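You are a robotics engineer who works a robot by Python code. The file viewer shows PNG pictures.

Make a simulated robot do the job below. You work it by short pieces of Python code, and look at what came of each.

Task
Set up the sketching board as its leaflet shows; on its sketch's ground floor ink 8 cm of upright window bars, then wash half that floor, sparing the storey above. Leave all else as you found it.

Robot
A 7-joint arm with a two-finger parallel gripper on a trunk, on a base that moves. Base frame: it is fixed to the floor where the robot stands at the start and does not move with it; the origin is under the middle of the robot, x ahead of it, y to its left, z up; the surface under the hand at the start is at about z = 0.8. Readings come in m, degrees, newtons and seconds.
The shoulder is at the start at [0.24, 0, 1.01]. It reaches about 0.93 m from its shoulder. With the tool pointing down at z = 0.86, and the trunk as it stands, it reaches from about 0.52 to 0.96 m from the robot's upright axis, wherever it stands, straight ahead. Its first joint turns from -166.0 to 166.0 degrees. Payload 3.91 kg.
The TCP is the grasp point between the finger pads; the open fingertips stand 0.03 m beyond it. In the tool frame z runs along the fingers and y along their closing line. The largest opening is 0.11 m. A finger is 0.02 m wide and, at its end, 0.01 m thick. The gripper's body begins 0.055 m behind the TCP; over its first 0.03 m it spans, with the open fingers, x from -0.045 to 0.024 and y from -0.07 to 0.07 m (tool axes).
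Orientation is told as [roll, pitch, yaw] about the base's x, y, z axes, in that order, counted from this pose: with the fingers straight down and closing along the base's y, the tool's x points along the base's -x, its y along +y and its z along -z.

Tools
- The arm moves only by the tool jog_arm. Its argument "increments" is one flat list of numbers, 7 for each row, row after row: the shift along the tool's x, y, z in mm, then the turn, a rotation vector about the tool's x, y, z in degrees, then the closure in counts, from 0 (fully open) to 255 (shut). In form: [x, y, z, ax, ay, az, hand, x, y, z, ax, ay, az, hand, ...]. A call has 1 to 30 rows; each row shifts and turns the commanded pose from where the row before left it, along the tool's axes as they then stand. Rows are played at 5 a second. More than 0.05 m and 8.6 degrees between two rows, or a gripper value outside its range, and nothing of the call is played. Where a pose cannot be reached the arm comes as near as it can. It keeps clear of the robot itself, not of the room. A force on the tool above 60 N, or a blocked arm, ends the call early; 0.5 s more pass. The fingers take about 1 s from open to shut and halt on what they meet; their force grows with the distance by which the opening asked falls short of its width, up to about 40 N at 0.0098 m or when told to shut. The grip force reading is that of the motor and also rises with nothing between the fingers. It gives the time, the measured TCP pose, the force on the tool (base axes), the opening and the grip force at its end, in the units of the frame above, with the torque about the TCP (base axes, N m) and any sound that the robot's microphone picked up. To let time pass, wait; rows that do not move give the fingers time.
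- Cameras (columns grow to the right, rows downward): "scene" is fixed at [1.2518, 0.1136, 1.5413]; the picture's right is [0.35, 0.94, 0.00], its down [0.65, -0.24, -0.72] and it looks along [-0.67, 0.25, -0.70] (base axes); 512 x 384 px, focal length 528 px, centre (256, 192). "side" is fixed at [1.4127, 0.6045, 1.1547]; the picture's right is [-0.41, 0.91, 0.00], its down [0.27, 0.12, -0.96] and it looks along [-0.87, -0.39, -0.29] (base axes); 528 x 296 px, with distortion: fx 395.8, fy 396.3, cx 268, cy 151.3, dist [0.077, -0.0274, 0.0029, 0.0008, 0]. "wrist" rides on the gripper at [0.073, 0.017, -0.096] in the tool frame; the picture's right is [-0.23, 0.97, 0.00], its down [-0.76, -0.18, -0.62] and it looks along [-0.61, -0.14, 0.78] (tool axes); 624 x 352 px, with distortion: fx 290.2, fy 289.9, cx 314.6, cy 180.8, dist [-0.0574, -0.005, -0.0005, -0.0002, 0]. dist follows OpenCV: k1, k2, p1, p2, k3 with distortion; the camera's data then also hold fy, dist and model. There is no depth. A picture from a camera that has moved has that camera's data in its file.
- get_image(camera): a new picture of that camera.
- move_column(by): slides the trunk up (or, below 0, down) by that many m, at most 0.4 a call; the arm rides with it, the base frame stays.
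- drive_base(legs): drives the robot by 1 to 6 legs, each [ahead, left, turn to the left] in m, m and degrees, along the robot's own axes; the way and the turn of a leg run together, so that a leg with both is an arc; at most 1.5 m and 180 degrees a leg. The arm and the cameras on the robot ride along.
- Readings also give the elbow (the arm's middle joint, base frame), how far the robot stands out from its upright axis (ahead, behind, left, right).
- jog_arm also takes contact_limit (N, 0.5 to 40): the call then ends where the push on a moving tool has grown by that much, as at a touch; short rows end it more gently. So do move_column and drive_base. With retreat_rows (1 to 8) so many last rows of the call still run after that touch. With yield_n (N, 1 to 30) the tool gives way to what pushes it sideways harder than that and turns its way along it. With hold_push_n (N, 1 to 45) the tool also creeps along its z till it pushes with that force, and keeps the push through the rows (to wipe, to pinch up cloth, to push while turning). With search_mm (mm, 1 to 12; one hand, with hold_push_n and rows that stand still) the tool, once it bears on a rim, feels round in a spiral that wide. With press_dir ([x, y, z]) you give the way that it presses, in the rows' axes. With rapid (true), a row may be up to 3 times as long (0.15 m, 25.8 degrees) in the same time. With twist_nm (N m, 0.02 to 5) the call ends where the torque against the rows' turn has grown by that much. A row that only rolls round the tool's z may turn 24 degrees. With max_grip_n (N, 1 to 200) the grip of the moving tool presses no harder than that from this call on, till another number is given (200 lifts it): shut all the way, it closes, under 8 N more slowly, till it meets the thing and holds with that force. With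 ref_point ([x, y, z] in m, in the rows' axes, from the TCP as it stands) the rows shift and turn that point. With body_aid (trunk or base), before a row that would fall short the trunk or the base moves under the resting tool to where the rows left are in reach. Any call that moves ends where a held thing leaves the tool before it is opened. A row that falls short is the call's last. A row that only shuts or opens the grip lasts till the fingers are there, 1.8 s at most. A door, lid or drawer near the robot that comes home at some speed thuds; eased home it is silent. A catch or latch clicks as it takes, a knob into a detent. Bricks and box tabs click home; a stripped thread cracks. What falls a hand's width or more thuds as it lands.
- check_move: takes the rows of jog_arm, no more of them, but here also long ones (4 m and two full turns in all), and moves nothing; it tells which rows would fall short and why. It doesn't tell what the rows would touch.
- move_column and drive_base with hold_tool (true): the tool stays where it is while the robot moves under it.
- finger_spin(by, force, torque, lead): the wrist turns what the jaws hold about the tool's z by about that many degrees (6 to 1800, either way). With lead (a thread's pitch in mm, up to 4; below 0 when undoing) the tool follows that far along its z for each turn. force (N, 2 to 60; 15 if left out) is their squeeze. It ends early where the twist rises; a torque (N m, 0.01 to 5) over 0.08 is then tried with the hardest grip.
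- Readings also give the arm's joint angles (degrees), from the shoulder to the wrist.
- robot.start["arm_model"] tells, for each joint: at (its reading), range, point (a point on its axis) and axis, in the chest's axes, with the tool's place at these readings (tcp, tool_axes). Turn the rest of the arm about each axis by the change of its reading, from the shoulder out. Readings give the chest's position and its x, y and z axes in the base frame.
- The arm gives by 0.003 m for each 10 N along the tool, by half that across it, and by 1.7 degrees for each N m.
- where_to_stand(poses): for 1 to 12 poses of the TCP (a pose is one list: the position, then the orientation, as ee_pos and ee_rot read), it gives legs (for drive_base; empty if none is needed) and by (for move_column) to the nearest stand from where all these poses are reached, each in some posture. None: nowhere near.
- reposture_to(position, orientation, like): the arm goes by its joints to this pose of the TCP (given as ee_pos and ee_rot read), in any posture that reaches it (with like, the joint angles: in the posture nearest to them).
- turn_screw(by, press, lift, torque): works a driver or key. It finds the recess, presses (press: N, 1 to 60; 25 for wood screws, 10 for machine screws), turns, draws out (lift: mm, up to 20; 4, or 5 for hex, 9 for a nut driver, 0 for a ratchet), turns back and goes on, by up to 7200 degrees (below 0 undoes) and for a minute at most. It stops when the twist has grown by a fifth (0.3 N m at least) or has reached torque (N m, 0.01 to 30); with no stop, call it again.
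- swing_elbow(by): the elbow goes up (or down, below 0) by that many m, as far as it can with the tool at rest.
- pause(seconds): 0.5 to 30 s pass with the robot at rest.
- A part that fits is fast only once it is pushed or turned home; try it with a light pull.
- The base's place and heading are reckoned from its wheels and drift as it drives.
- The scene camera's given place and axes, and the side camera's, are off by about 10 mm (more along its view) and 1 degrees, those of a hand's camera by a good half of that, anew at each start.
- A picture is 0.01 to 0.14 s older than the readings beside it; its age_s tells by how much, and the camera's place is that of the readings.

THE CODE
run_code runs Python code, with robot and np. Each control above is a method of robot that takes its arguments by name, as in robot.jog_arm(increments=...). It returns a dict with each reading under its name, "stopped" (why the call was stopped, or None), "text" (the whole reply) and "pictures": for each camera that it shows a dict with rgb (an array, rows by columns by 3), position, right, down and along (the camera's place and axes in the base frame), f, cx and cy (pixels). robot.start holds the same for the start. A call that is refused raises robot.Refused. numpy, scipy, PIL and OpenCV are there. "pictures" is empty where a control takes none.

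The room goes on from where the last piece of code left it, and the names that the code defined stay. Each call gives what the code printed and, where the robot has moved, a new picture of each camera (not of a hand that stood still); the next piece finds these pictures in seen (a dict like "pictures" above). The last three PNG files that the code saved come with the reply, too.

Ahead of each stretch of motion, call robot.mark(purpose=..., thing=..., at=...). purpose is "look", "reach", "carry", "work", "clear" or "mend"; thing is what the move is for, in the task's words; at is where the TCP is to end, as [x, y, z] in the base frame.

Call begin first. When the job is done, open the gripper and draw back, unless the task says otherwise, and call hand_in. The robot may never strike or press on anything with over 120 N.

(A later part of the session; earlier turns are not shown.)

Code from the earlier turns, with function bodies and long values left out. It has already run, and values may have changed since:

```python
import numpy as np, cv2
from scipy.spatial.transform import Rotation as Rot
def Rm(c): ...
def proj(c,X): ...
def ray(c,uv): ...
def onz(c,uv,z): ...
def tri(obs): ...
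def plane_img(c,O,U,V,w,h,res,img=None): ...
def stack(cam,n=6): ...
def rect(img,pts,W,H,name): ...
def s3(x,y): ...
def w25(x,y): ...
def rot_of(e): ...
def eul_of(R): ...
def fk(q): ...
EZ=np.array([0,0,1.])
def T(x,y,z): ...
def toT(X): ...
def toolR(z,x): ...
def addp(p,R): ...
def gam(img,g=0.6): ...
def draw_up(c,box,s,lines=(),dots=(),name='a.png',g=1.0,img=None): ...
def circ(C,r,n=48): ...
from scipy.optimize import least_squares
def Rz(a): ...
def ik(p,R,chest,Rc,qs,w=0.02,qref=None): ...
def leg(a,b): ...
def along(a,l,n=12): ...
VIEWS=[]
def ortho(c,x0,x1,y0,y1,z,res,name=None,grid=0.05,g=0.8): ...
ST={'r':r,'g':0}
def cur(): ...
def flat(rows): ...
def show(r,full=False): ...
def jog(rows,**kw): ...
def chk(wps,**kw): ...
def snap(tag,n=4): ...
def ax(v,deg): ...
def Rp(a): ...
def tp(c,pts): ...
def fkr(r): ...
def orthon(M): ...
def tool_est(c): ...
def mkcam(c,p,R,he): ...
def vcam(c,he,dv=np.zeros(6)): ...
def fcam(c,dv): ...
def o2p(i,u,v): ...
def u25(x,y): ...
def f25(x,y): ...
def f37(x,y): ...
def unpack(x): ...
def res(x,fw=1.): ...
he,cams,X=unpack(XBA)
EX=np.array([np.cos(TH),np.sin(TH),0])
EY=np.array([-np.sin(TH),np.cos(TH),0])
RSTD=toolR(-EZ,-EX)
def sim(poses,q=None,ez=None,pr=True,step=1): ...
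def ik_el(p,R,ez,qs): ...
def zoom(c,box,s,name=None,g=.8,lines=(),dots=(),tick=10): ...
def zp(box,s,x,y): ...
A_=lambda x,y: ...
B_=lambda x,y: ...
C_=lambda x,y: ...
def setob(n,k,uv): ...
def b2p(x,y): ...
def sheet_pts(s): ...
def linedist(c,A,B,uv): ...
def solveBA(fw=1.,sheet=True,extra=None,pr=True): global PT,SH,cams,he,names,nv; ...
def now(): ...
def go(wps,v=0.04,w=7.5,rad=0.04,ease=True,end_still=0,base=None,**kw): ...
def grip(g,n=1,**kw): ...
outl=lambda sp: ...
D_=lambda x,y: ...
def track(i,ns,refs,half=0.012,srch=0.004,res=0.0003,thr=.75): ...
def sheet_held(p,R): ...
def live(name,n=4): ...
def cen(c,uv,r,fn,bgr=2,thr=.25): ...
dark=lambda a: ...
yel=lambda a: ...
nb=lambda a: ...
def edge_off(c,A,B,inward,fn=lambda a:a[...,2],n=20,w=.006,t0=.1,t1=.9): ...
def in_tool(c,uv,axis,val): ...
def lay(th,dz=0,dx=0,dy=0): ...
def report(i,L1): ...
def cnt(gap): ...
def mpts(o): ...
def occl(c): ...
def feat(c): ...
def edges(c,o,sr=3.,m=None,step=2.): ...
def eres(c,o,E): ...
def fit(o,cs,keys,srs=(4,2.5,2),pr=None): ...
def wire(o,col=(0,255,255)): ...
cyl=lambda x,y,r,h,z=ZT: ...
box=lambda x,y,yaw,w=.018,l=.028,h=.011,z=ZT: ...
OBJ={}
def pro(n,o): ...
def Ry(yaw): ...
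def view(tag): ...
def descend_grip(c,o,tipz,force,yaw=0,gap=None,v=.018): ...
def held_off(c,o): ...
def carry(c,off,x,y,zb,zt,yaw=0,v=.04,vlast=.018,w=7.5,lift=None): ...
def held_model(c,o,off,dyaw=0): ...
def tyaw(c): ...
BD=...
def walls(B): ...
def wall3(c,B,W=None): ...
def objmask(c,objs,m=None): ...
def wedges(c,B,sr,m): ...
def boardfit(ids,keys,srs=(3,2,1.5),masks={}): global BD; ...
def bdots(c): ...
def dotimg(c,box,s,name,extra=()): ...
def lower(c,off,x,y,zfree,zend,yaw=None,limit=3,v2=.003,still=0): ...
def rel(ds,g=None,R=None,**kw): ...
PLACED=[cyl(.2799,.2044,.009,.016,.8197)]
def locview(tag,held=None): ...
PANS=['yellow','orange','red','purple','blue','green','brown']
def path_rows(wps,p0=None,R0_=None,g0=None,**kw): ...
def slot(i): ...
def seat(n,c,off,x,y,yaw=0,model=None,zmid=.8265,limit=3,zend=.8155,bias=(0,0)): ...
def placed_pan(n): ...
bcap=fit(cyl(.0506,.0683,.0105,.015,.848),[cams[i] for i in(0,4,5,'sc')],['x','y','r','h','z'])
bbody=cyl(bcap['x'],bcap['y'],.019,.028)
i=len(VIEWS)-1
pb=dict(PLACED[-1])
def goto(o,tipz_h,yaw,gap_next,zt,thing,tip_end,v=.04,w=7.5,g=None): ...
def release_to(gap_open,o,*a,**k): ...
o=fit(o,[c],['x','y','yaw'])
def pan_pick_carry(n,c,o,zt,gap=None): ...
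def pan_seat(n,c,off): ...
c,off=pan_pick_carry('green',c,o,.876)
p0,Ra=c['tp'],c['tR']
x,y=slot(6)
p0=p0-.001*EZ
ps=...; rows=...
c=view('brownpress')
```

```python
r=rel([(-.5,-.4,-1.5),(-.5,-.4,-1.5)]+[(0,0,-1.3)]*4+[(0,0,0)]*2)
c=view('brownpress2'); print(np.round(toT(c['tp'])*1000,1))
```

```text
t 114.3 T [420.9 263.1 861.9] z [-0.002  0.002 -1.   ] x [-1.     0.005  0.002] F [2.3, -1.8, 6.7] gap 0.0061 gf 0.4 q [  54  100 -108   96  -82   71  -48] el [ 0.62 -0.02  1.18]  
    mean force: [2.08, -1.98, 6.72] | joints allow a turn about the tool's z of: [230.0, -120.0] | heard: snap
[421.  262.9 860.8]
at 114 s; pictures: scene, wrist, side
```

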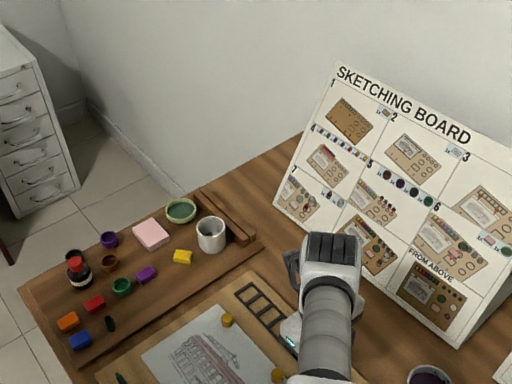

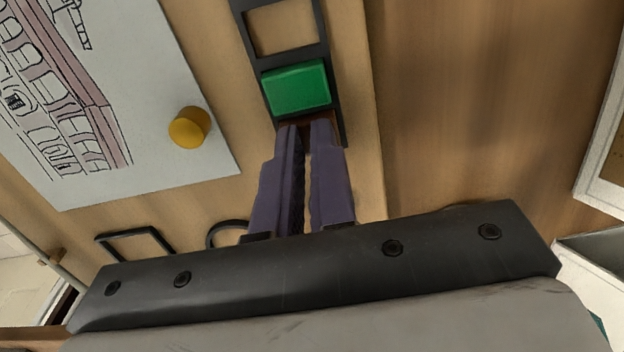

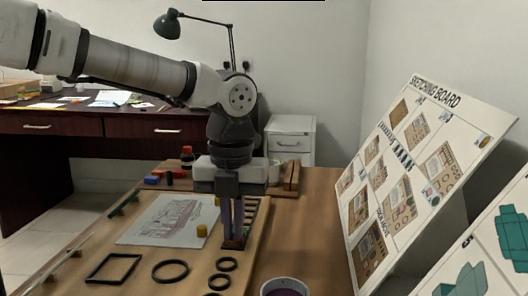

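```python
o=OBJ['blue']; r=goto(o,.856,o['yaw'],.038,.868,'blue pan',.8138)
c=view('blue'); o=fit(o,[c],['x','y','yaw']); pro('blue',o)
zoom(c,(230,40,470,200),5,'a.png',lines=wire(o))
```

```text
t 117.4 T [154.7  13.9 881. ] z [ 0.002  0.002 -1.   ] x [-0.997  0.078 -0.002] F [0.1, 0.3, 0.2] gap 0.0378 gf 0.1 q [  29  106 -105  134  -88   69   19] el [0.49 0.07 1.22]  
    joints allow a turn about the tool's z of: [150.0, -190.0]
blue {'x': 155.0, 'y': 13.3, 'z': 807.0, 'w': 19.3, 'l': 29.0, 'h': 12.4, 'yaw': -4.39, 'rms': 0.3, 'n': 77.0}
at 117 s; pictures: scene, wrist, side, a.png
```

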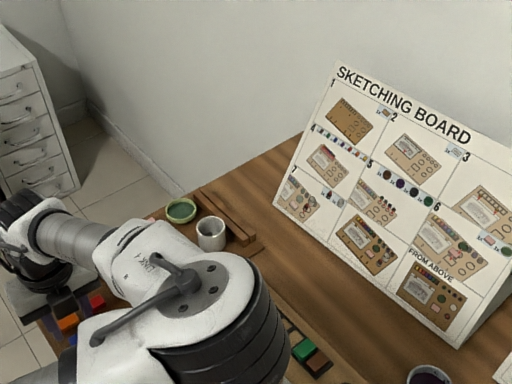

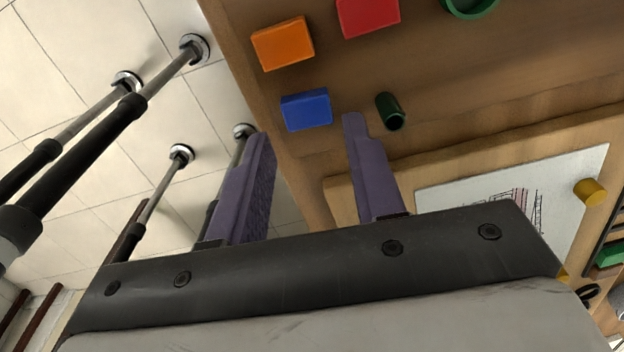

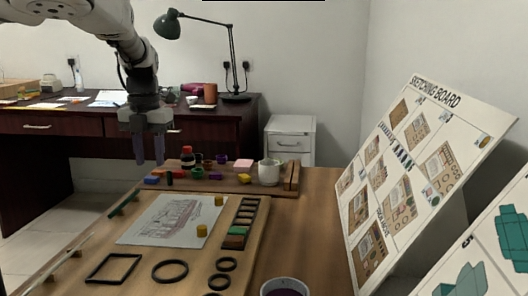

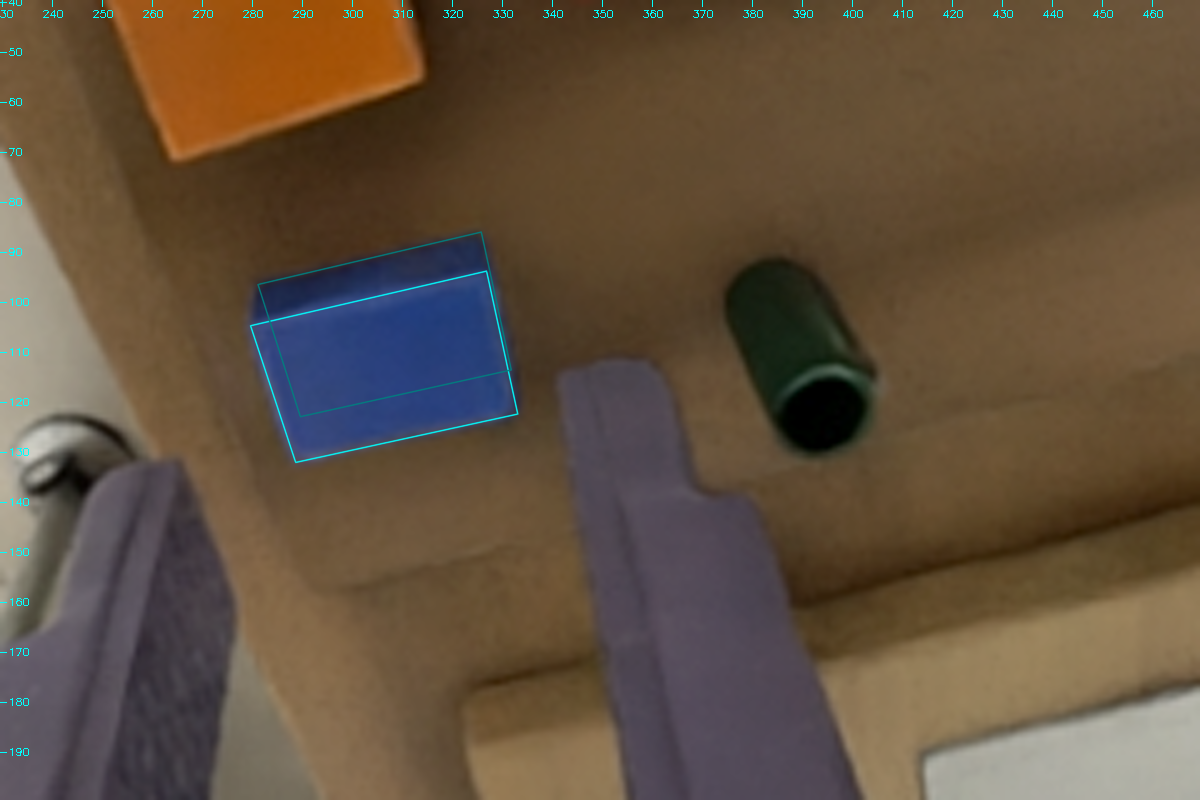

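```python
def pan_seat(n,c,off):
    x,y=slot(PANS.index(n)); c,h=seat(n,c,off,x,y,limit=8,zend=.8150,bias=(-.0002,0))
    ST['snap']='snap' in ST['r']['text']
    dotimg(c,(240,30,390,200),5,'a.png',wire(held_model(c,OBJ[n],off))); return c,h
c,off=pan_pick_carry('blue',c,o,.860)
c,h=pan_seat('blue',c,off); print(ST['snap'])
```

```text
t 118.6 T [153.5   8.7 844.7] z [ 0.002  0.002 -1.   ] x [-0.997  0.078 -0.002] F [-0.2, 0.2, 0.3] gap 0.0378 gf 0.0 q [  27  103 -110  133  -95   67   21] el [0.48 0.07 1.19]  
    joints allow a turn about the tool's z of: [150.0, -190.0]
t 120.1 T [153.4   8.7 844.8] z [ 0.002  0.002 -1.   ] x [-0.997  0.078 -0.002] F [0.1, -0.4, 0.3] gap 0.0292 gf 11.8 q [  27  103 -110  133  -95   67   21] el [0.48 0.07 1.19]  
    mean force: [0.02, -0.01, 0.01] | joints allow a turn about the tool's z of: [150.0, -190.0]
off [-0.01  4.22 36.88]
t 123.7 T [368.2 267.2 875.5] z [ 0.002 -0.002 -1.   ] x [-1.    -0.    -0.002] F [-0.7, 0.0, 0.0] gap 0.0292 gf 11.5 q [  49  100 -107   96  -81   72  -43] el [0.6  0.01 1.19]  
    joints allow a turn about the tool's z of: [230.0, -130.0]
36 83 [-1.03 -0.23  0.65 -0.    0.01 -0.  ]; med 0.29
off [-0.03 -0.   36.88] rms 0.19
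t 125.0 T [367.3 264.4 862.8] z [ 0.    -0.003 -1.   ] x [-1. -0.  0.] F [-0.2, -0.3, 0.1] gap 0.0292 gf 11.7 q [  49  100 -108   96  -82   72  -43] el [0.59 0.01 1.18]  
    joints allow a turn about the tool's z of: [230.0, -130.0]
37 73 [-1.02  0.13  0.19 -0.    0.02  0.  ]; med 0.33
mid [ -0.09  -0.14 826.39] yaw -0.02
t 126.6 T [367.6 264.3 854.1] z [ 0.005  0.005 -1.   ] x [-1.    -0.    -0.005] F [2.1, 2.5, 4.9] gap 0.0292 gf 11.7 q [  49   99 -109   97  -83   71  -42] el [0.6  0.01 1.17]  
    mean force: [0.63, 1.74, 4.17] | joints allow a turn about the tool's z of: [230.0, -130.0] | heard: snap
38 71 [-1.15 -1.09  0.23 -0.01  0.02  0.  ]; med 0.43
end [  0.64  -0.02 816.92] M [-0.02, -0.02, 0.02]
True
at 127 s; pictures: scene, wrist, side, a.png
```

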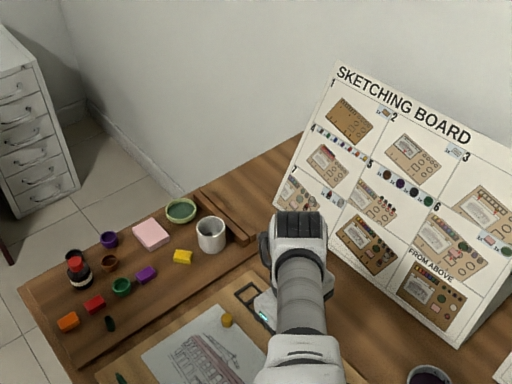

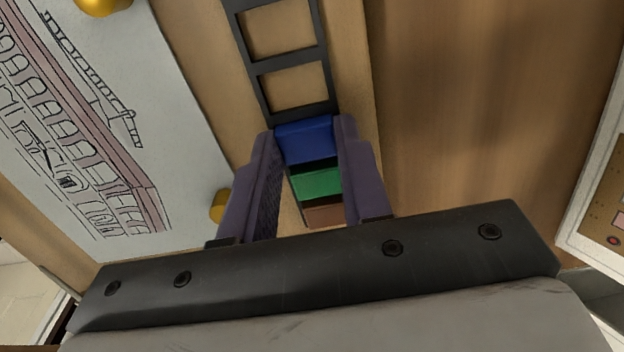

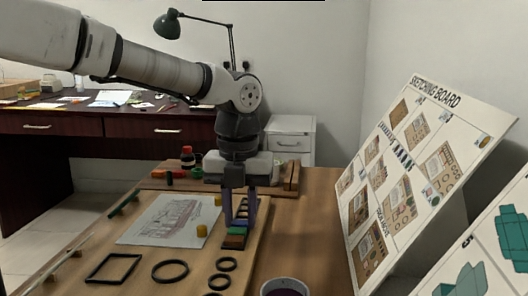

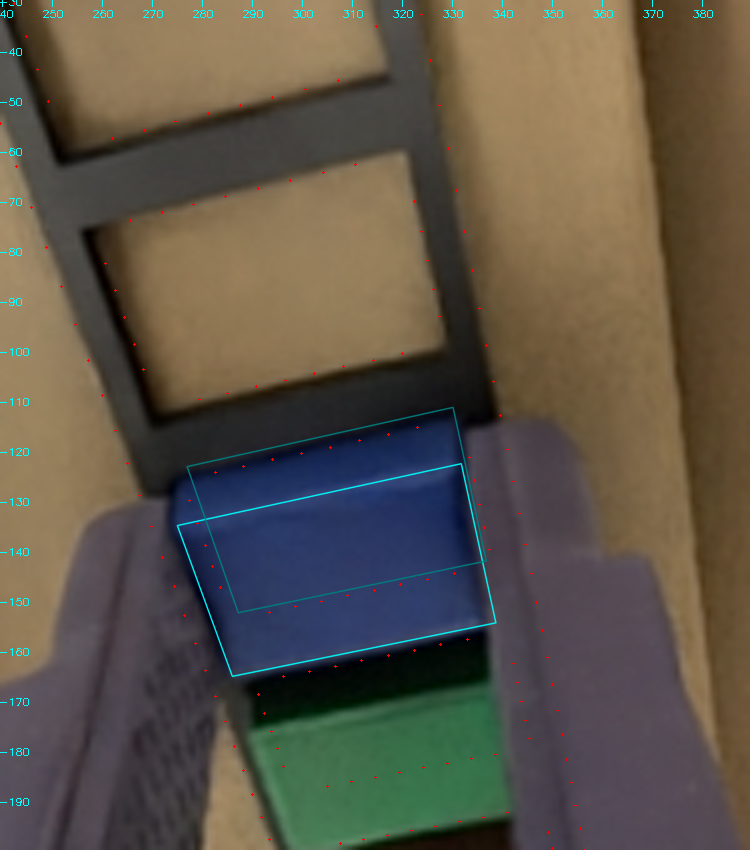

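```python
placed_pan('blue')
o=OBJ['purple']; r=release_to(.040,o,.835,o['yaw'],.036,.866,'purple pan',.8138)
c=view('purple'); o=fit(o,[c],['x','y','yaw']); pro('purple',o); print(np.round(toT(c['tp'])*1000,1))
pg_=dict(OBJ['potG']); pg_.update(r=.015,r0=.012,h=.020); pg_=fit(pg_,[c],['x','y']); pro('potG',pg_)
zoom(c,(180,40,420,200),5,'a.png',lines=wire(o)+wire(pg_))
```

```text
t 127.8 T [367.7 264.3 854. ] z [ 0.003  0.003 -1.   ] x [-1.     0.002 -0.003] F [0.0, 0.4, 0.9] gap 0.0404 gf 0.2 q [  49   99 -109   96  -83   71  -42] el [0.6  0.01 1.17]  
    mean force: [0.0, 0.41, -0.03] | joints allow a turn about the tool's z of: [230.0, -130.0]
t 130.6 T [113.1 155.1 861.8] z [-0.005 -0.    -1.   ] x [-0.999 -0.035  0.005] F [0.2, 0.4, 0.7] gap 0.0353 gf 0.1 q [  22  100 -107  106  -84   71   -8] el [0.45 0.08 1.18]  
    joints allow a turn about the tool's z of: [190.0, -160.0]
purple {'x': 112.7, 'y': 155.9, 'z': 807.0, 'w': 19.3, 'l': 29.0, 'h': 12.4, 'yaw': 1.23, 'rms': 0.21, 'n': 86.0}
[113.1 155.2 861.3]
potG {'x': 113.4, 'y': 112.8, 'z': 807.0, 'r': 15.0, 'h': 20.0, 'r0': 12.0, 'rms': 0.25, 'n': 38.0}
at 131 s; pictures: scene, wrist, side, a.png
```

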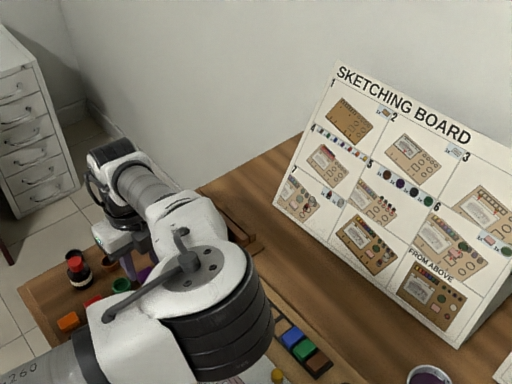

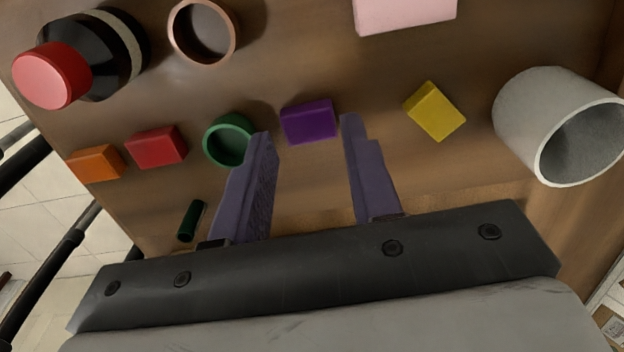

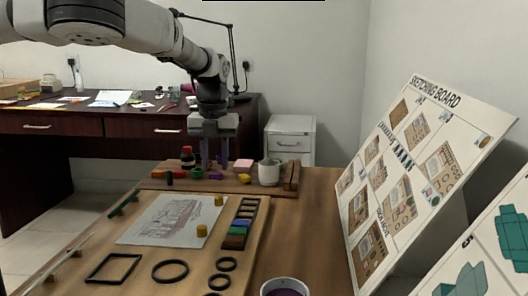

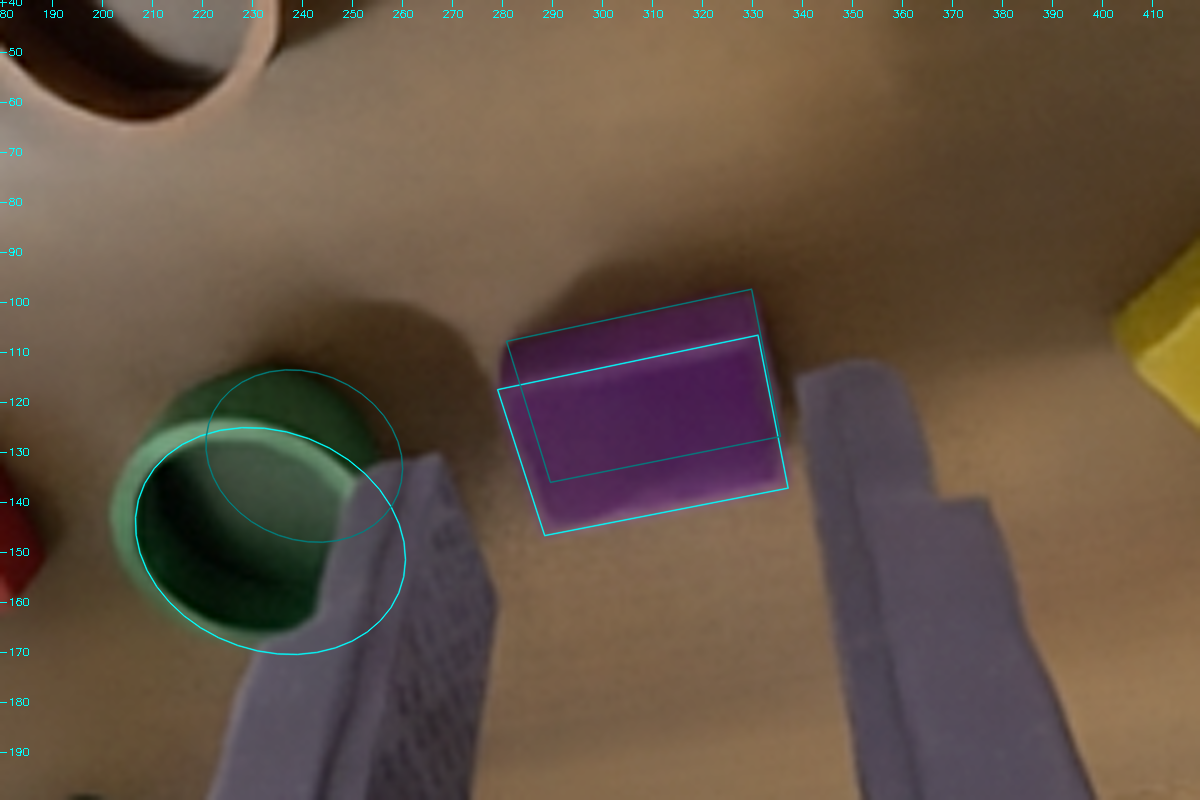

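```python
c,off=pan_pick_carry('purple',c,o,.852)
c,h=pan_seat('purple',c,off); print(ST['snap'])
```

```text
t 131.7 T [113.4 155.7 844.9] z [-0.     0.007 -1.   ] x [-1.    -0.018  0.   ] F [-0.5, 0.8, -1.2] gap 0.0353 gf 0.1 q [  22   99 -109  106  -86   70   -7] el [0.45 0.08 1.17]  
    joints allow a turn about the tool's z of: [190.0, -160.0]
t 133.2 T [113.5 155.9 844.7] z [-0.     0.007 -1.   ] x [-1.    -0.018  0.   ] F [0.2, 1.3, -0.1] gap 0.0291 gf 12.4 q [  22   99 -109  106  -86   70   -7] el [0.45 0.08 1.17]  
    mean force: [0.08, 0.25, -0.14] | joints allow a turn about the tool's z of: [190.0, -160.0]
off [ 0.13  0.04 37.81]
t 136.4 T [340.3 264.1 877.5] z [ 0.003 -0.005 -1.   ] x [-1.    -0.    -0.003] F [-0.7, -0.4, 0.3] gap 0.0291 gf 11.9 q [  46  101 -107   96  -81   73  -40] el [0.58 0.02 1.19]  
    joints allow a turn about the tool's z of: [220.0, -130.0]
41 78 [-1.17 -0.44 -0.07 -0.    0.01  0.01]; med 0.26
off [ 0.18  0.   37.81] rms 0.33
t 137.7 T [339.  264.7 864.3] z [-0.003 -0.002 -1.   ] x [-1.    -0.002  0.003] F [-0.3, -0.6, -0.5] gap 0.0291 gf 11.5 q [  46  100 -108   96  -82   72  -40] el [0.58 0.02 1.18]  
    joints allow a turn about the tool's z of: [220.0, -130.0]
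42 75 [-0.6  -0.62 -0.06 -0.    0.01  0.  ]; med 0.3
mid [ -1.13  -0.3  826.71] yaw 0.12
t 139.5 T [341.  264.3 855.7] z [-0.     0.005 -1.   ] x [-1.    -0.002  0.   ] F [2.6, -0.5, 0.6] gap 0.0291 gf 12.4 q [  46   99 -108   96  -83   71  -39] el [0.58 0.02 1.17] STOP stopped in row 6: the force on the tool changed by as much as was asked; the commanded pose now lies on the row's line, as far along as the tool got
    joints allow a turn about the tool's z of: [220.0, -130.0] | heard: snap | stopped in row 6: the force on the tool changed by as much as was asked; the commanded pose now lies on the row's line, as far along as the tool got
43 73 [-0.69 -0.41  0.21 -0.01  0.02  0.  ]; med 0.3
end [  0.22   0.01 817.39] M [0.05, 0.04, 0.01]
True
at 139 s; pictures: scene, wrist, side, a.png
```

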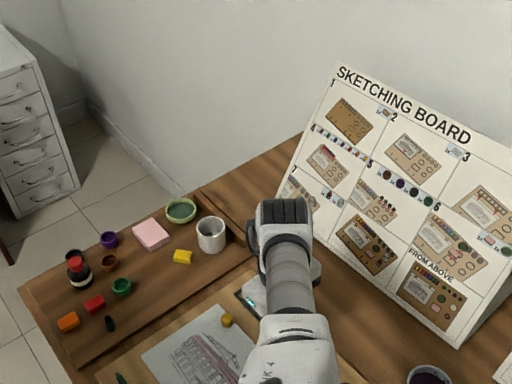

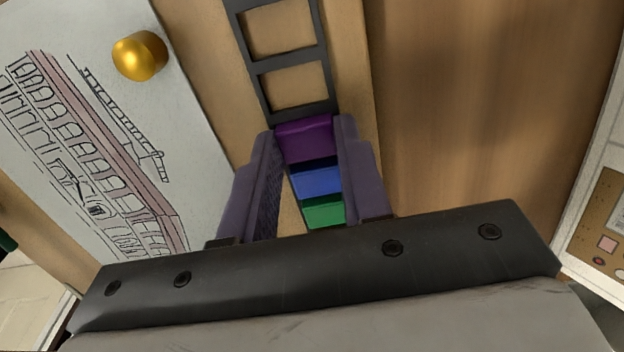

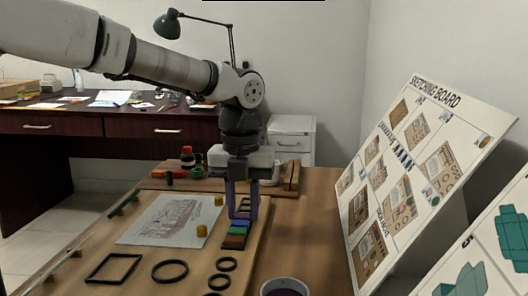

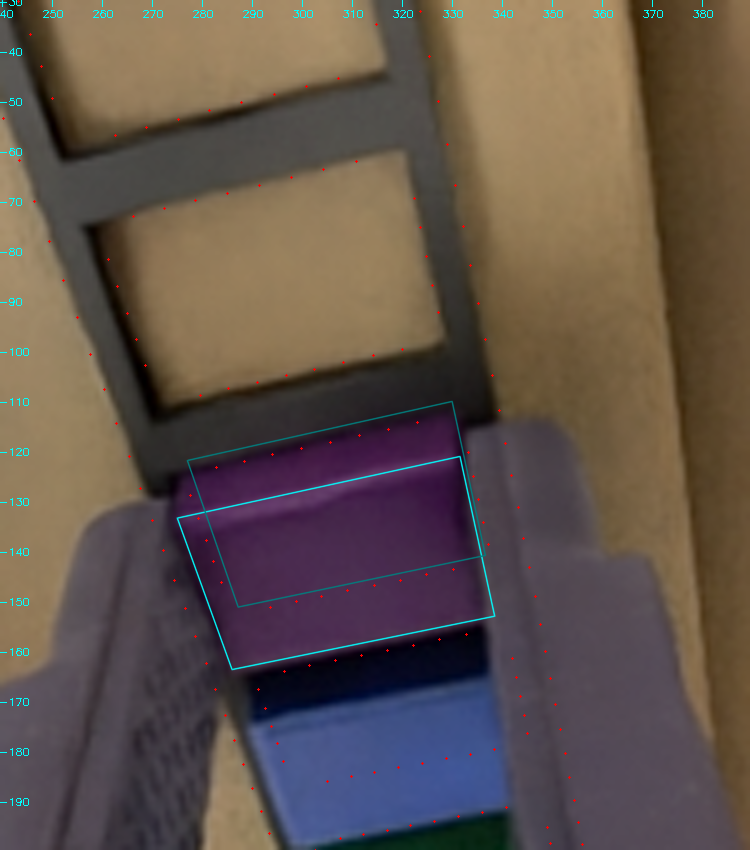

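```python
placed_pan('purple')
def pan_cycle(n,gap,zt_go,zt_carry,tip=.834):
    o=OBJ[n]; r=release_to(.040,o,tip,o['yaw'],gap,zt_go,n+' pan',.8138); assert not r['stopped']
    c=view(n); o2=fit(o,[c],['x','y','yaw']); pro(n,o2); print(np.round(toT(c['tp'])*1000,1))
    zoom(c,(180,40,420,200),4,'b.png',lines=wire(o2))
    assert np.hypot(o2['x']-o['x'],o2['y']-o['y'])<.003 and abs(o2['yaw']-o['yaw'])<3
    c,off=pan_pick_carry(n,c,o2,zt_carry)
    c,h=pan_seat(n,c,off); print('SNAP',ST['snap']); return c,off
c,off=pan_cycle('red',.037,.864,.856)
```

```text
t 140.2 T [340.7 264.4 855.8] z [ 0.002  0.007 -1.   ] x [-1.    -0.002 -0.002] F [0.8, -1.0, -0.3] gap 0.0402 gf 0.1 q [  46   99 -108   97  -83   71  -39] el [0.58 0.02 1.17]  
    mean force: [0.81, -0.81, -0.03] | joints allow a turn about the tool's z of: [220.0, -130.0]
t 143.3 T [110.   59.2 862.4] z [-0.003  0.003 -1.   ] x [-1.    -0.002  0.003] F [-0.6, -0.3, 0.1] gap 0.0374 gf 0.1 q [  22  103 -107  122  -88   69   10] el [0.45 0.08 1.2 ]  
    joints allow a turn about the tool's z of: [160.0, -180.0]
red {'x': 110.5, 'y': 60.2, 'z': 807.0, 'w': 19.3, 'l': 29.0, 'h': 12.4, 'yaw': 0.35, 'rms': 0.19, 'n': 78.0}
[110.   59.  862.8]
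t 144.2 T [112.7  60.4 843.8] z [ 0.005 -0.007 -1.   ] x [-1.    -0.004 -0.005] F [0.0, 0.2, 0.6] gap 0.0374 gf 0.0 q [  21  101 -110  120  -90   68   10] el [0.44 0.08 1.19]  
    joints allow a turn about the tool's z of: [160.0, -180.0]
t 145.7 T [112.8  60.5 843.8] z [ 0.005 -0.005 -1.   ] x [-1.    -0.005 -0.005] F [0.6, -0.1, 0.5] gap 0.0292 gf 12.5 q [  21  101 -110  120  -90   68    9] el [0.44 0.08 1.19]  
    mean force: [-0.07, -0.01, 0.0] | joints allow a turn about the tool's z of: [160.0, -180.0]
off [ 1.49  0.17 36.3 ]
t 149.1 T [314.3 264.1 875.9] z [-0.002  0.003 -1.   ] x [-1.     0.005  0.002] F [-0.3, -0.1, 1.2] gap 0.0292 gf 12.2 q [  43  101 -107   97  -81   72  -37] el [0.57 0.03 1.18]  
    joints allow a turn about the tool's z of: [220.0, -130.0]
46 80 [-0.81 -1.14  0.69 -0.01  0.02  0.01]; med 0.29
off [ 1.53 -0.   36.3 ] rms 0.31
t 150.3 T [315.4 265.3 861.9] z [-0.002  0.002 -1.   ] x [-1.    -0.007  0.002] F [-0.7, 0.7, 0.6] gap 0.0292 gf 11.5 q [  43  100 -108   96  -82   71  -38] el [0.57 0.03 1.18]  
    joints allow a turn about the tool's z of: [220.0, -130.0]
47 68 [ 0.05 -0.47  0.42 -0.01  0.01 -0.01]; med 0.26
mid [  1.11   0.66 825.65] yaw 0.37
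t 152.0 T [314.1 264.9 853.4] z [ 0.005 -0.002 -1.   ] x [-1.    -0.002 -0.005] F [1.1, 0.4, 0.0] gap 0.0292 gf 12.1 q [  43   99 -109   96  -82   71  -37] el [0.57 0.03 1.17] STOP stopped in row 6: the force on the tool changed by as much as was asked; the commanded pose now lies on the row's line, as far along as the tool got
    joints allow a turn about the tool's z of: [220.0, -130.0] | heard: snap | stopped in row 6: the force on the tool changed by as much as was asked; the commanded pose now lies on the row's line, as far along as the tool got
48 70 [ 0.04 -0.43  1.2  -0.    0.02  0.01]; med 0.32
end [  0.12  -0.12 817.72] M [-0.11, -0.09, -0.02]
SNAP True
at 152 s; pictures: scene, wrist, side, b.png, a.png
```

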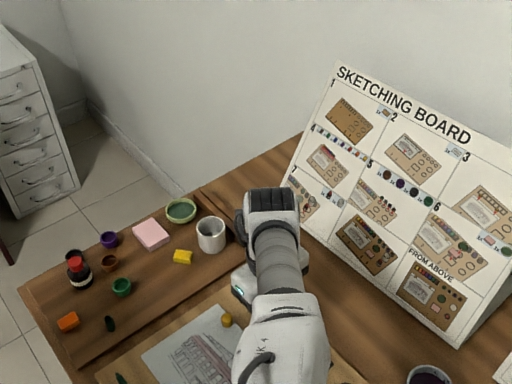

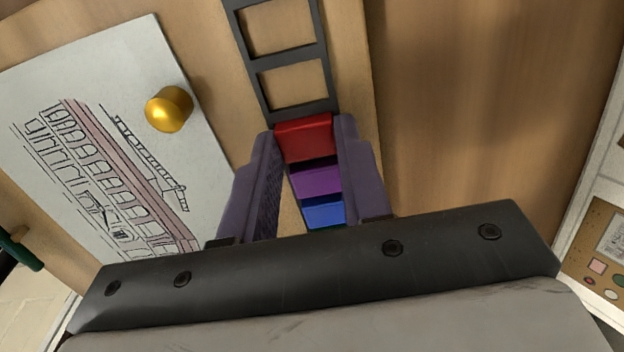

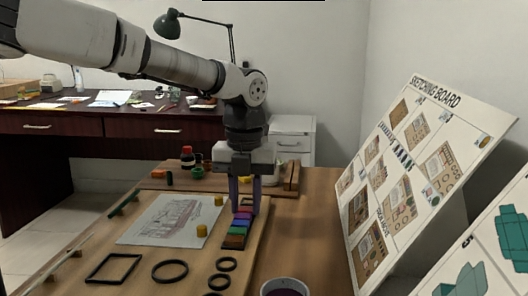

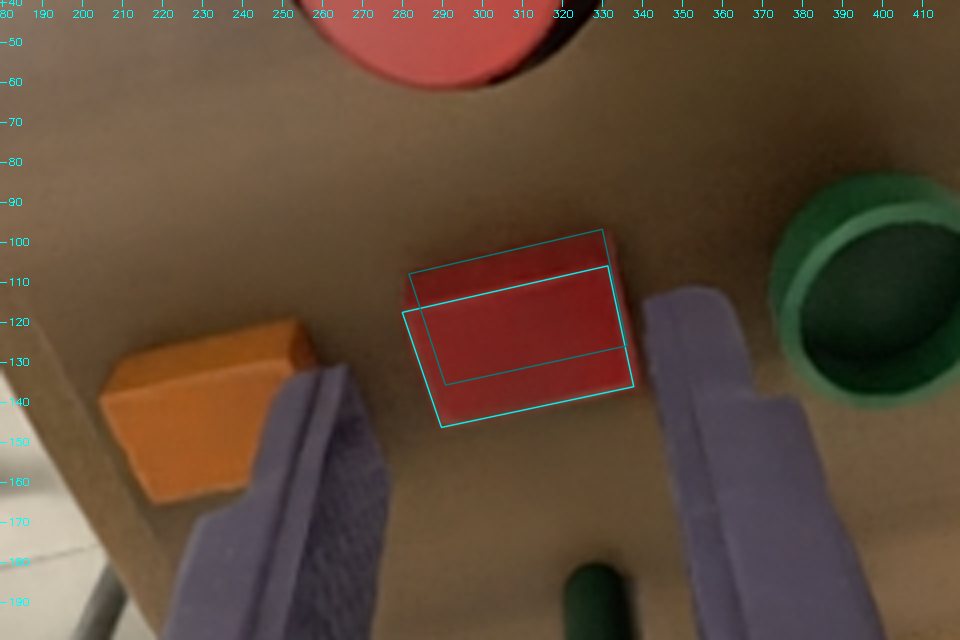

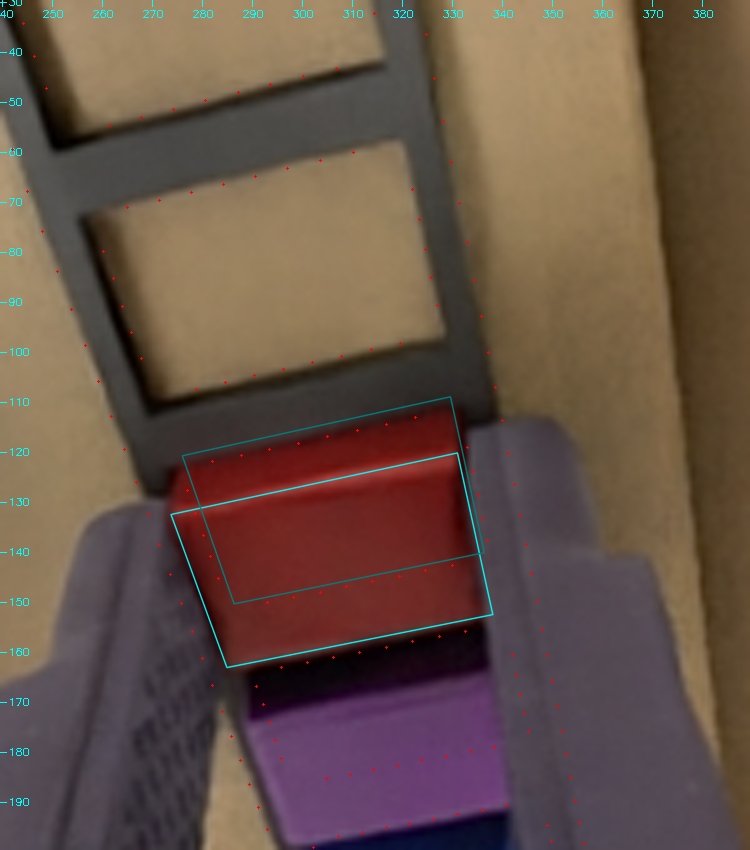

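```python
placed_pan('red')
c,off=pan_cycle('orange',.042,.864,.856)
```

```text
t 152.8 T [312.9 265.  853.3] z [ 0.005 -0.002 -1.   ] x [-1.    -0.002 -0.005] F [0.0, 0.7, 0.3] gap 0.04 gf 0.1 q [  42   99 -109   96  -82   71  -37] el [0.57 0.03 1.17]  
    mean force: [0.83, -0.21, -0.26] | joints allow a turn about the tool's z of: [220.0, -130.0]
t 155.8 T [113.9  12.5 863.1] z [ 0.003  0.    -1.   ] x [-1.    -0.007 -0.003] F [0.6, 0.7, -0.1] gap 0.0424 gf 0.0 q [  21  104 -107  129  -90   68   17] el [0.44 0.08 1.2 ]  
    joints allow a turn about the tool's z of: [150.0, -190.0]
orange {'x': 113.1, 'y': 12.5, 'z': 807.0, 'w': 19.3, 'l': 29.0, 'h': 12.4, 'yaw': -0.15, 'rms': 0.26, 'n': 87.0}
[114.1  12.2 862.8]
t 156.8 T [113.7  13.9 844.2] z [ 0.002  0.002 -1.   ] x [-1.     0.002 -0.002] F [-0.2, -0.1, 0.1] gap 0.0424 gf 0.0 q [  20  102 -110  128  -92   67   18] el [0.44 0.08 1.19]  
    joints allow a turn about the tool's z of: [150.0, -190.0]
t 158.7 T [114.1  13.7 844. ] z [ 0.     0.003 -1.   ] x [-1.     0.002  0.   ] F [0.0, 0.0, 0.5] gap 0.0294 gf 11.5 q [  20  102 -110  128  -92   67   18] el [0.44 0.08 1.2 ]  
    mean force: [-0.11, 0.0, 0.14] | joints allow a turn about the tool's z of: [150.0, -190.0]
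off [ 0.72 -0.09 37.58]
t 161.6 T [288.1 263.4 875.7] z [-0.003 -0.    -1.   ] x [-1.    -0.     0.003] F [-0.1, -0.4, -0.4] gap 0.0294 gf 11.4 q [  40  100 -107   96  -81   72  -35] el [0.55 0.04 1.18]  
    joints allow a turn about the tool's z of: [220.0, -130.0]
51 65 [-0.2   0.33  0.02  0.    0.01  0.01]; med 0.29
off [ 0.73  0.   37.58] rms 0.18
t 162.8 T [285.1 265.7 865.2] z [ 0.003 -0.002 -1.   ] x [-1.    -0.    -0.003] F [-0.5, -0.2, 0.0] gap 0.0294 gf 12.1 q [  39  100 -108   95  -81   72  -35] el [0.55 0.04 1.18]  
    joints allow a turn about the tool's z of: [220.0, -130.0]
52 53 [ 0.16 -0.82  0.71 -0.01  0.01  0.01]; med 0.32
mid [ -1.35   0.76 827.01] yaw 0.03
t 164.6 T [288.5 263.7 854. ] z [-0.     0.003 -1.   ] x [-1. -0.  0.] F [1.4, -1.9, 5.3] gap 0.0294 gf 12.1 q [  40   99 -108   95  -82   71  -34] el [0.55 0.04 1.17]  
    mean force: [1.49, -1.35, 5.29] | joints allow a turn about the tool's z of: [210.0, -130.0] | heard: snap
53 50 [-0.76 -0.02  0.12 -0.    0.02 -0.01]; med 0.35
end [  0.48  -0.15 817.46] M [-0.02, -0.08, -0.01]
SNAP True
at 165 s; pictures: scene, wrist, side, b.png, a.png
```

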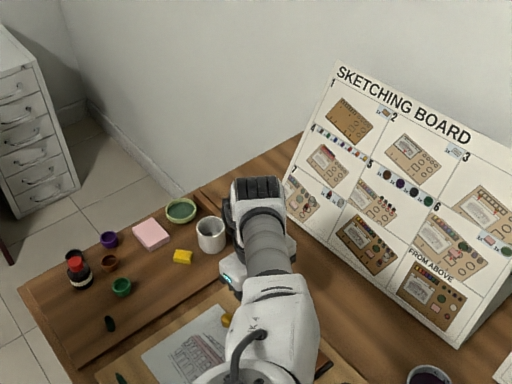

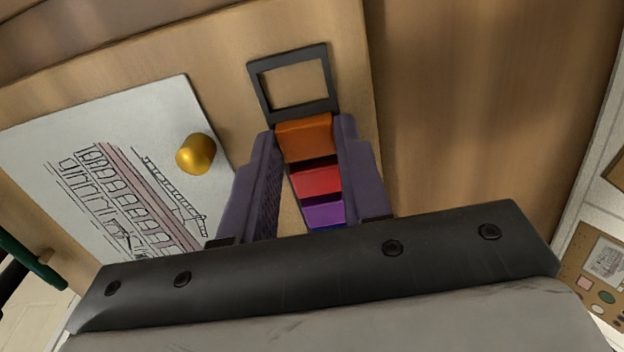

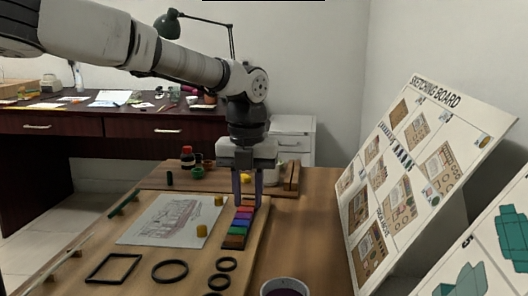

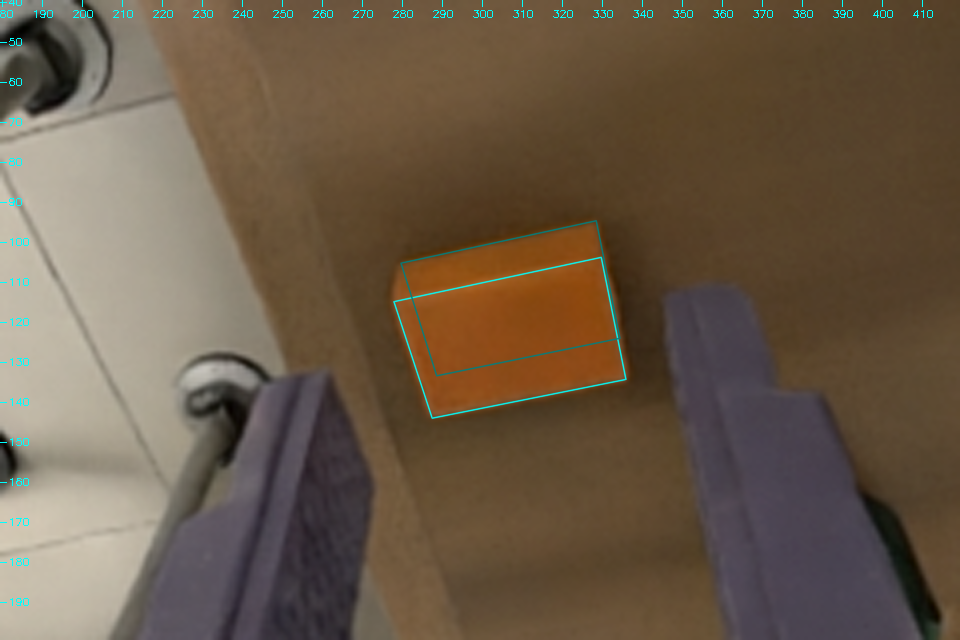

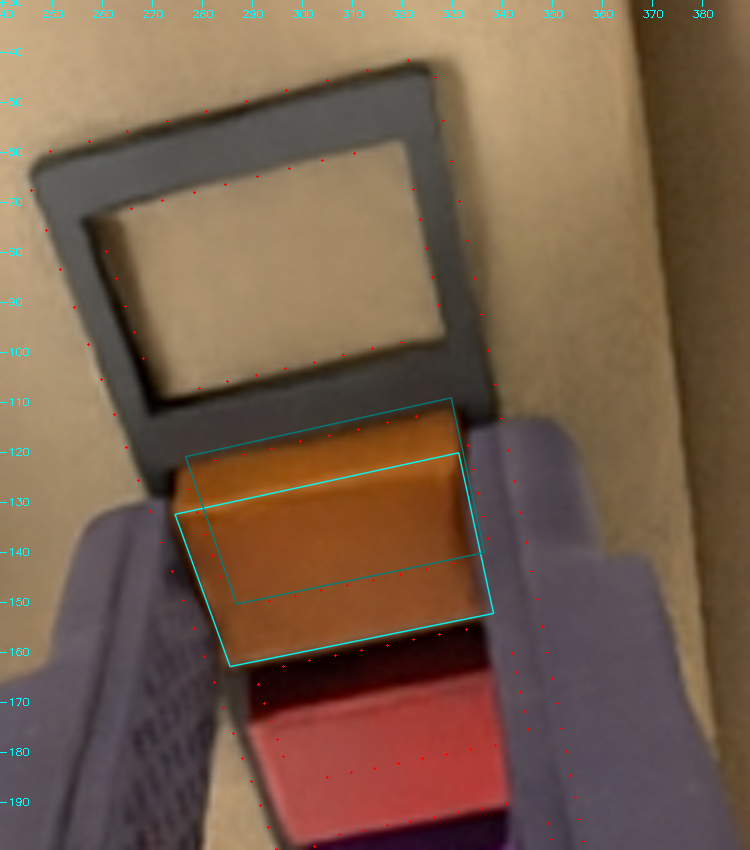

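```python
placed_pan('orange')
good=[13,15,18,19,41,42,43,46,47,48,51,52,53]
SHEET=fit(box(.340,.1434,0,.200,.144,.0015,.8183),[cams[i] for i in good[1:]],['x','y','yaw','w','l'],srs=(3,2)); pro('sheet',SHEET)
CAP1=fit(PLACED[0],[cams[i] for i in(41,42,43,46,47,48,51,52,53)],['x','y','r','h'],srs=(3,2)); pro('cap1',CAP1)
CAP2=fit(PLACED[1],[cams[i] for i in(22,23,24,25,26,29,30,31)],['x','y','r','h'],srs=(3,2)); pro('cap2',CAP2)
LAND=[SHEET,CAP1,CAP2]
def localize(c,mask,land=None,srs=(3,2,1.5),mland=None):
    land=LAND if land is None else land; us=np.array([.001]*3+[np.radians(.15)]*3); x=np.zeros(6); W=walls(BD); mland=occl(c) if mland is None else mland
    cam_=lambda d:mkcam(c,c['tp']+d[:3],Rot.from_rotvec(d[3:]).as_matrix()@c['tR'],he)
    feat(c)
    for sr in srs:
        cc=cam_(x*us); idx,n,q=wedges(cc,BD,sr,mask); EL=[edges(cc,o,sr,mland,step=4.) for o in land]
        def f(d):
            cc=cam_(d*us); return np.concatenate([((proj(cc,wall3(cc,BD,W)[0][idx])-q)*n).sum(1),d*1.5]+[.7*eres(cc,o,e) for o,e in zip(land,EL)])
        s=least_squares(f,x,loss='soft_l1',f_scale=.4,max_nfev=20); x=s.x
    Bm=np.array([EX,EY,EZ]); print('  loc',len(idx),[len(e) for e in EL],np.round(np.r_[Bm@x[:3],.15*Bm@x[3:]],2),'med',round(np.median(np.abs(s.fun)),2))
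    return cam_(x*us)
def locview(tag,held=None):
    c=view(tag); i=len(VIEWS)-1; hm=[held_model(c,*held)] if held else []
    c=localize(c,objmask(c,list(PLACED)+hm),mland=objmask(c,hm)); cams[i]=c; return c
for i in(51,52,53):
    c0=vcam(VIEWS[i],he); hm=[held_model(c0,OBJ['orange'],off)]
    c1=localize(c0,objmask(c0,PLACED[:-1]+hm),mland=objmask(c0,hm)); c2=localize(c0,np.ones((352,624),np.uint8),mland=objmask(c0,hm))
    print(np.round(toT(cams[i]['tp']+cams[i]['tR']@off)*1000,2),np.round(toT(c1['tp']+c1['tR']@off)*1000,2),np.round(toT(c2['tp']+c2['tR']@off)*1000,2))
```

```text
sheet {'x': 340.0, 'y': 141.8, 'z': 818.3, 'w': 200.2, 'l': 144.3, 'h': 1.5, 'yaw': 0.08, 'rms': 0.4, 'n': 1278.0}
cap1 {'x': 279.9, 'y': 204.1, 'z': 819.7, 'r': 8.8, 'h': 15.3, 'rms': 0.17, 'n': 635.0}
cap2 {'x': 399.5, 'y': 204.2, 'z': 819.7, 'r': 8.8, 'h': 15.1, 'rms': 0.2, 'n': 480.0}
  loc 65 [84, 30, 0] [-0.21  0.06 -0.08  0.28 -0.03  0.07] med 0.23
  loc 0 [82, 30, 0] [-0.07  0.03 -0.41  0.14 -0.02  0.02] med 0.17
[287.04 262.76 837.2 ] [287.05 262.67 837.1 ] [287.19 262.56 836.77]
  loc 51 [104, 31, 0] [ 0.52 -1.29  0.32  0.52  0.41  0.13] med 0.24
  loc 0 [104, 30, 0] [ 0.34 -1.45 -0.05  0.48  0.11  0.18] med 0.24
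[284.39 265.   827.01] [284.49 264.87 826.63] [284.5  264.68 826.25]
  loc 49 [65, 33, 0] [-0.77  0.02 -0.01 -0.    0.01  0.02] med 0.24
  loc 0 [68, 33, 0] [-0.93  0.13  0.02 -0.01  0.    0.07] med 0.22
[286.21 264.09 817.46] [286.2  264.12 817.33] [286.05 264.22 817.36]
at 165 s; pictures: none, as the robot has not moved
```

```python
c,off=pan_cycle('yellow',.038,.872,.870,tip=.836)
```

```text
t 166.0 T [288.7 263.6 854.1] z [-0.002  0.003 -1.   ] x [-1.    -0.     0.002] F [0.2, 0.7, 0.6] gap 0.0404 gf 0.0 q [  40   99 -108   95  -82   71  -34] el [0.55 0.04 1.17]  
    mean force: [-0.09, -0.25, 0.27] | joints allow a turn about the tool's z of: [210.0, -130.0]
t 169.3 T [118.5 229.9 861.7] z [ 0.005  0.002 -1.   ] x [-0.628  0.778 -0.002] F [-0.1, -0.4, 0.5] gap 0.0393 gf 0.0 q [  19  101 -110   91  -79   70   32] el [0.43 0.09 1.18]  
    joints allow a turn about the tool's z of: [150.0, -200.0]
yellow {'x': 120.1, 'y': 227.1, 'z': 807.0, 'w': 19.3, 'l': 29.0, 'h': 12.4, 'yaw': -50.8, 'rms': 0.16, 'n': 83.0}
[118.5 229.7 862.1]
t 170.9 T [120.1 228.  844.2] z [-0.002 -0.006 -1.   ] x [-0.635  0.773 -0.003] F [-0.7, -0.1, 0.7] gap 0.0374 gf 0.0 q [  19  100 -112   91  -80   69   32] el [0.43 0.09 1.17]  
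    joints allow a turn about the tool's z of: [150.0, -200.0]
t 172.2 T [120.2 227.9 844.3] z [-0.002 -0.006 -1.   ] x [-0.635  0.773 -0.003] F [-0.1, 0.0, 0.7] gap 0.0296 gf 12.4 q [  19  100 -112   91  -80   69   32] el [0.43 0.09 1.17]  
    mean force: [0.1, 0.06, -0.13] | joints allow a turn about the tool's z of: [150.0, -200.0]
off [ 0.09 -0.54 36.31]
t 176.1 T [259.1 262.7 875. ] z [-0.003  0.003 -1.   ] x [-1.     0.002  0.003] F [-0.1, 0.1, -0.5] gap 0.0296 gf 12.1 q [  37  100 -106   95  -81   73  -32] el [0.53 0.05 1.18]  
    joints allow a turn about the tool's z of: [210.0, -140.0]
  loc 21 [89, 17, 0] [-0.48 -1.55  0.2   0.4   0.26 -0.08] med 0.23
off [ 0.14 -0.   36.31] rms 0.24
t 177.4 T [259.7 265.8 862.8] z [ 0.007 -0.005 -1.   ] x [-1.    -0.005 -0.007] F [-0.3, 0.4, -0.5] gap 0.0296 gf 12.1 q [  36   99 -108   94  -82   73  -33] el [0.53 0.05 1.18]  
    joints allow a turn about the tool's z of: [220.0, -140.0]
  loc 15 [81, 19, 0] [-0.21 -0.62  0.12  0.32 -0.06 -0.08] med 0.21
mid [  0.7    0.9  826.52] yaw 0.23
t 179.9 T [261.  264.2 854.4] z [-0.002 -0.003 -1.   ] x [-1.     0.005  0.002] F [0.5, -0.6, 5.0] gap 0.0296 gf 12.1 q [  36   98 -108   94  -83   72  -32] el [0.53 0.05 1.17]  
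    mean force: [1.05, -0.54, 4.49] | joints allow a turn about the tool's z of: [220.0, -140.0] | heard: snap
  loc 13 [66, 18, 0] [-0.77 -0.04 -0.45  0.19 -0.04 -0.16] med 0.19
end [  0.41  -0.26 817.16] M [-0.04, -0.01, -0.04]
SNAP True
at 180 s; pictures: scene, wrist, side, b.png, a.png
```

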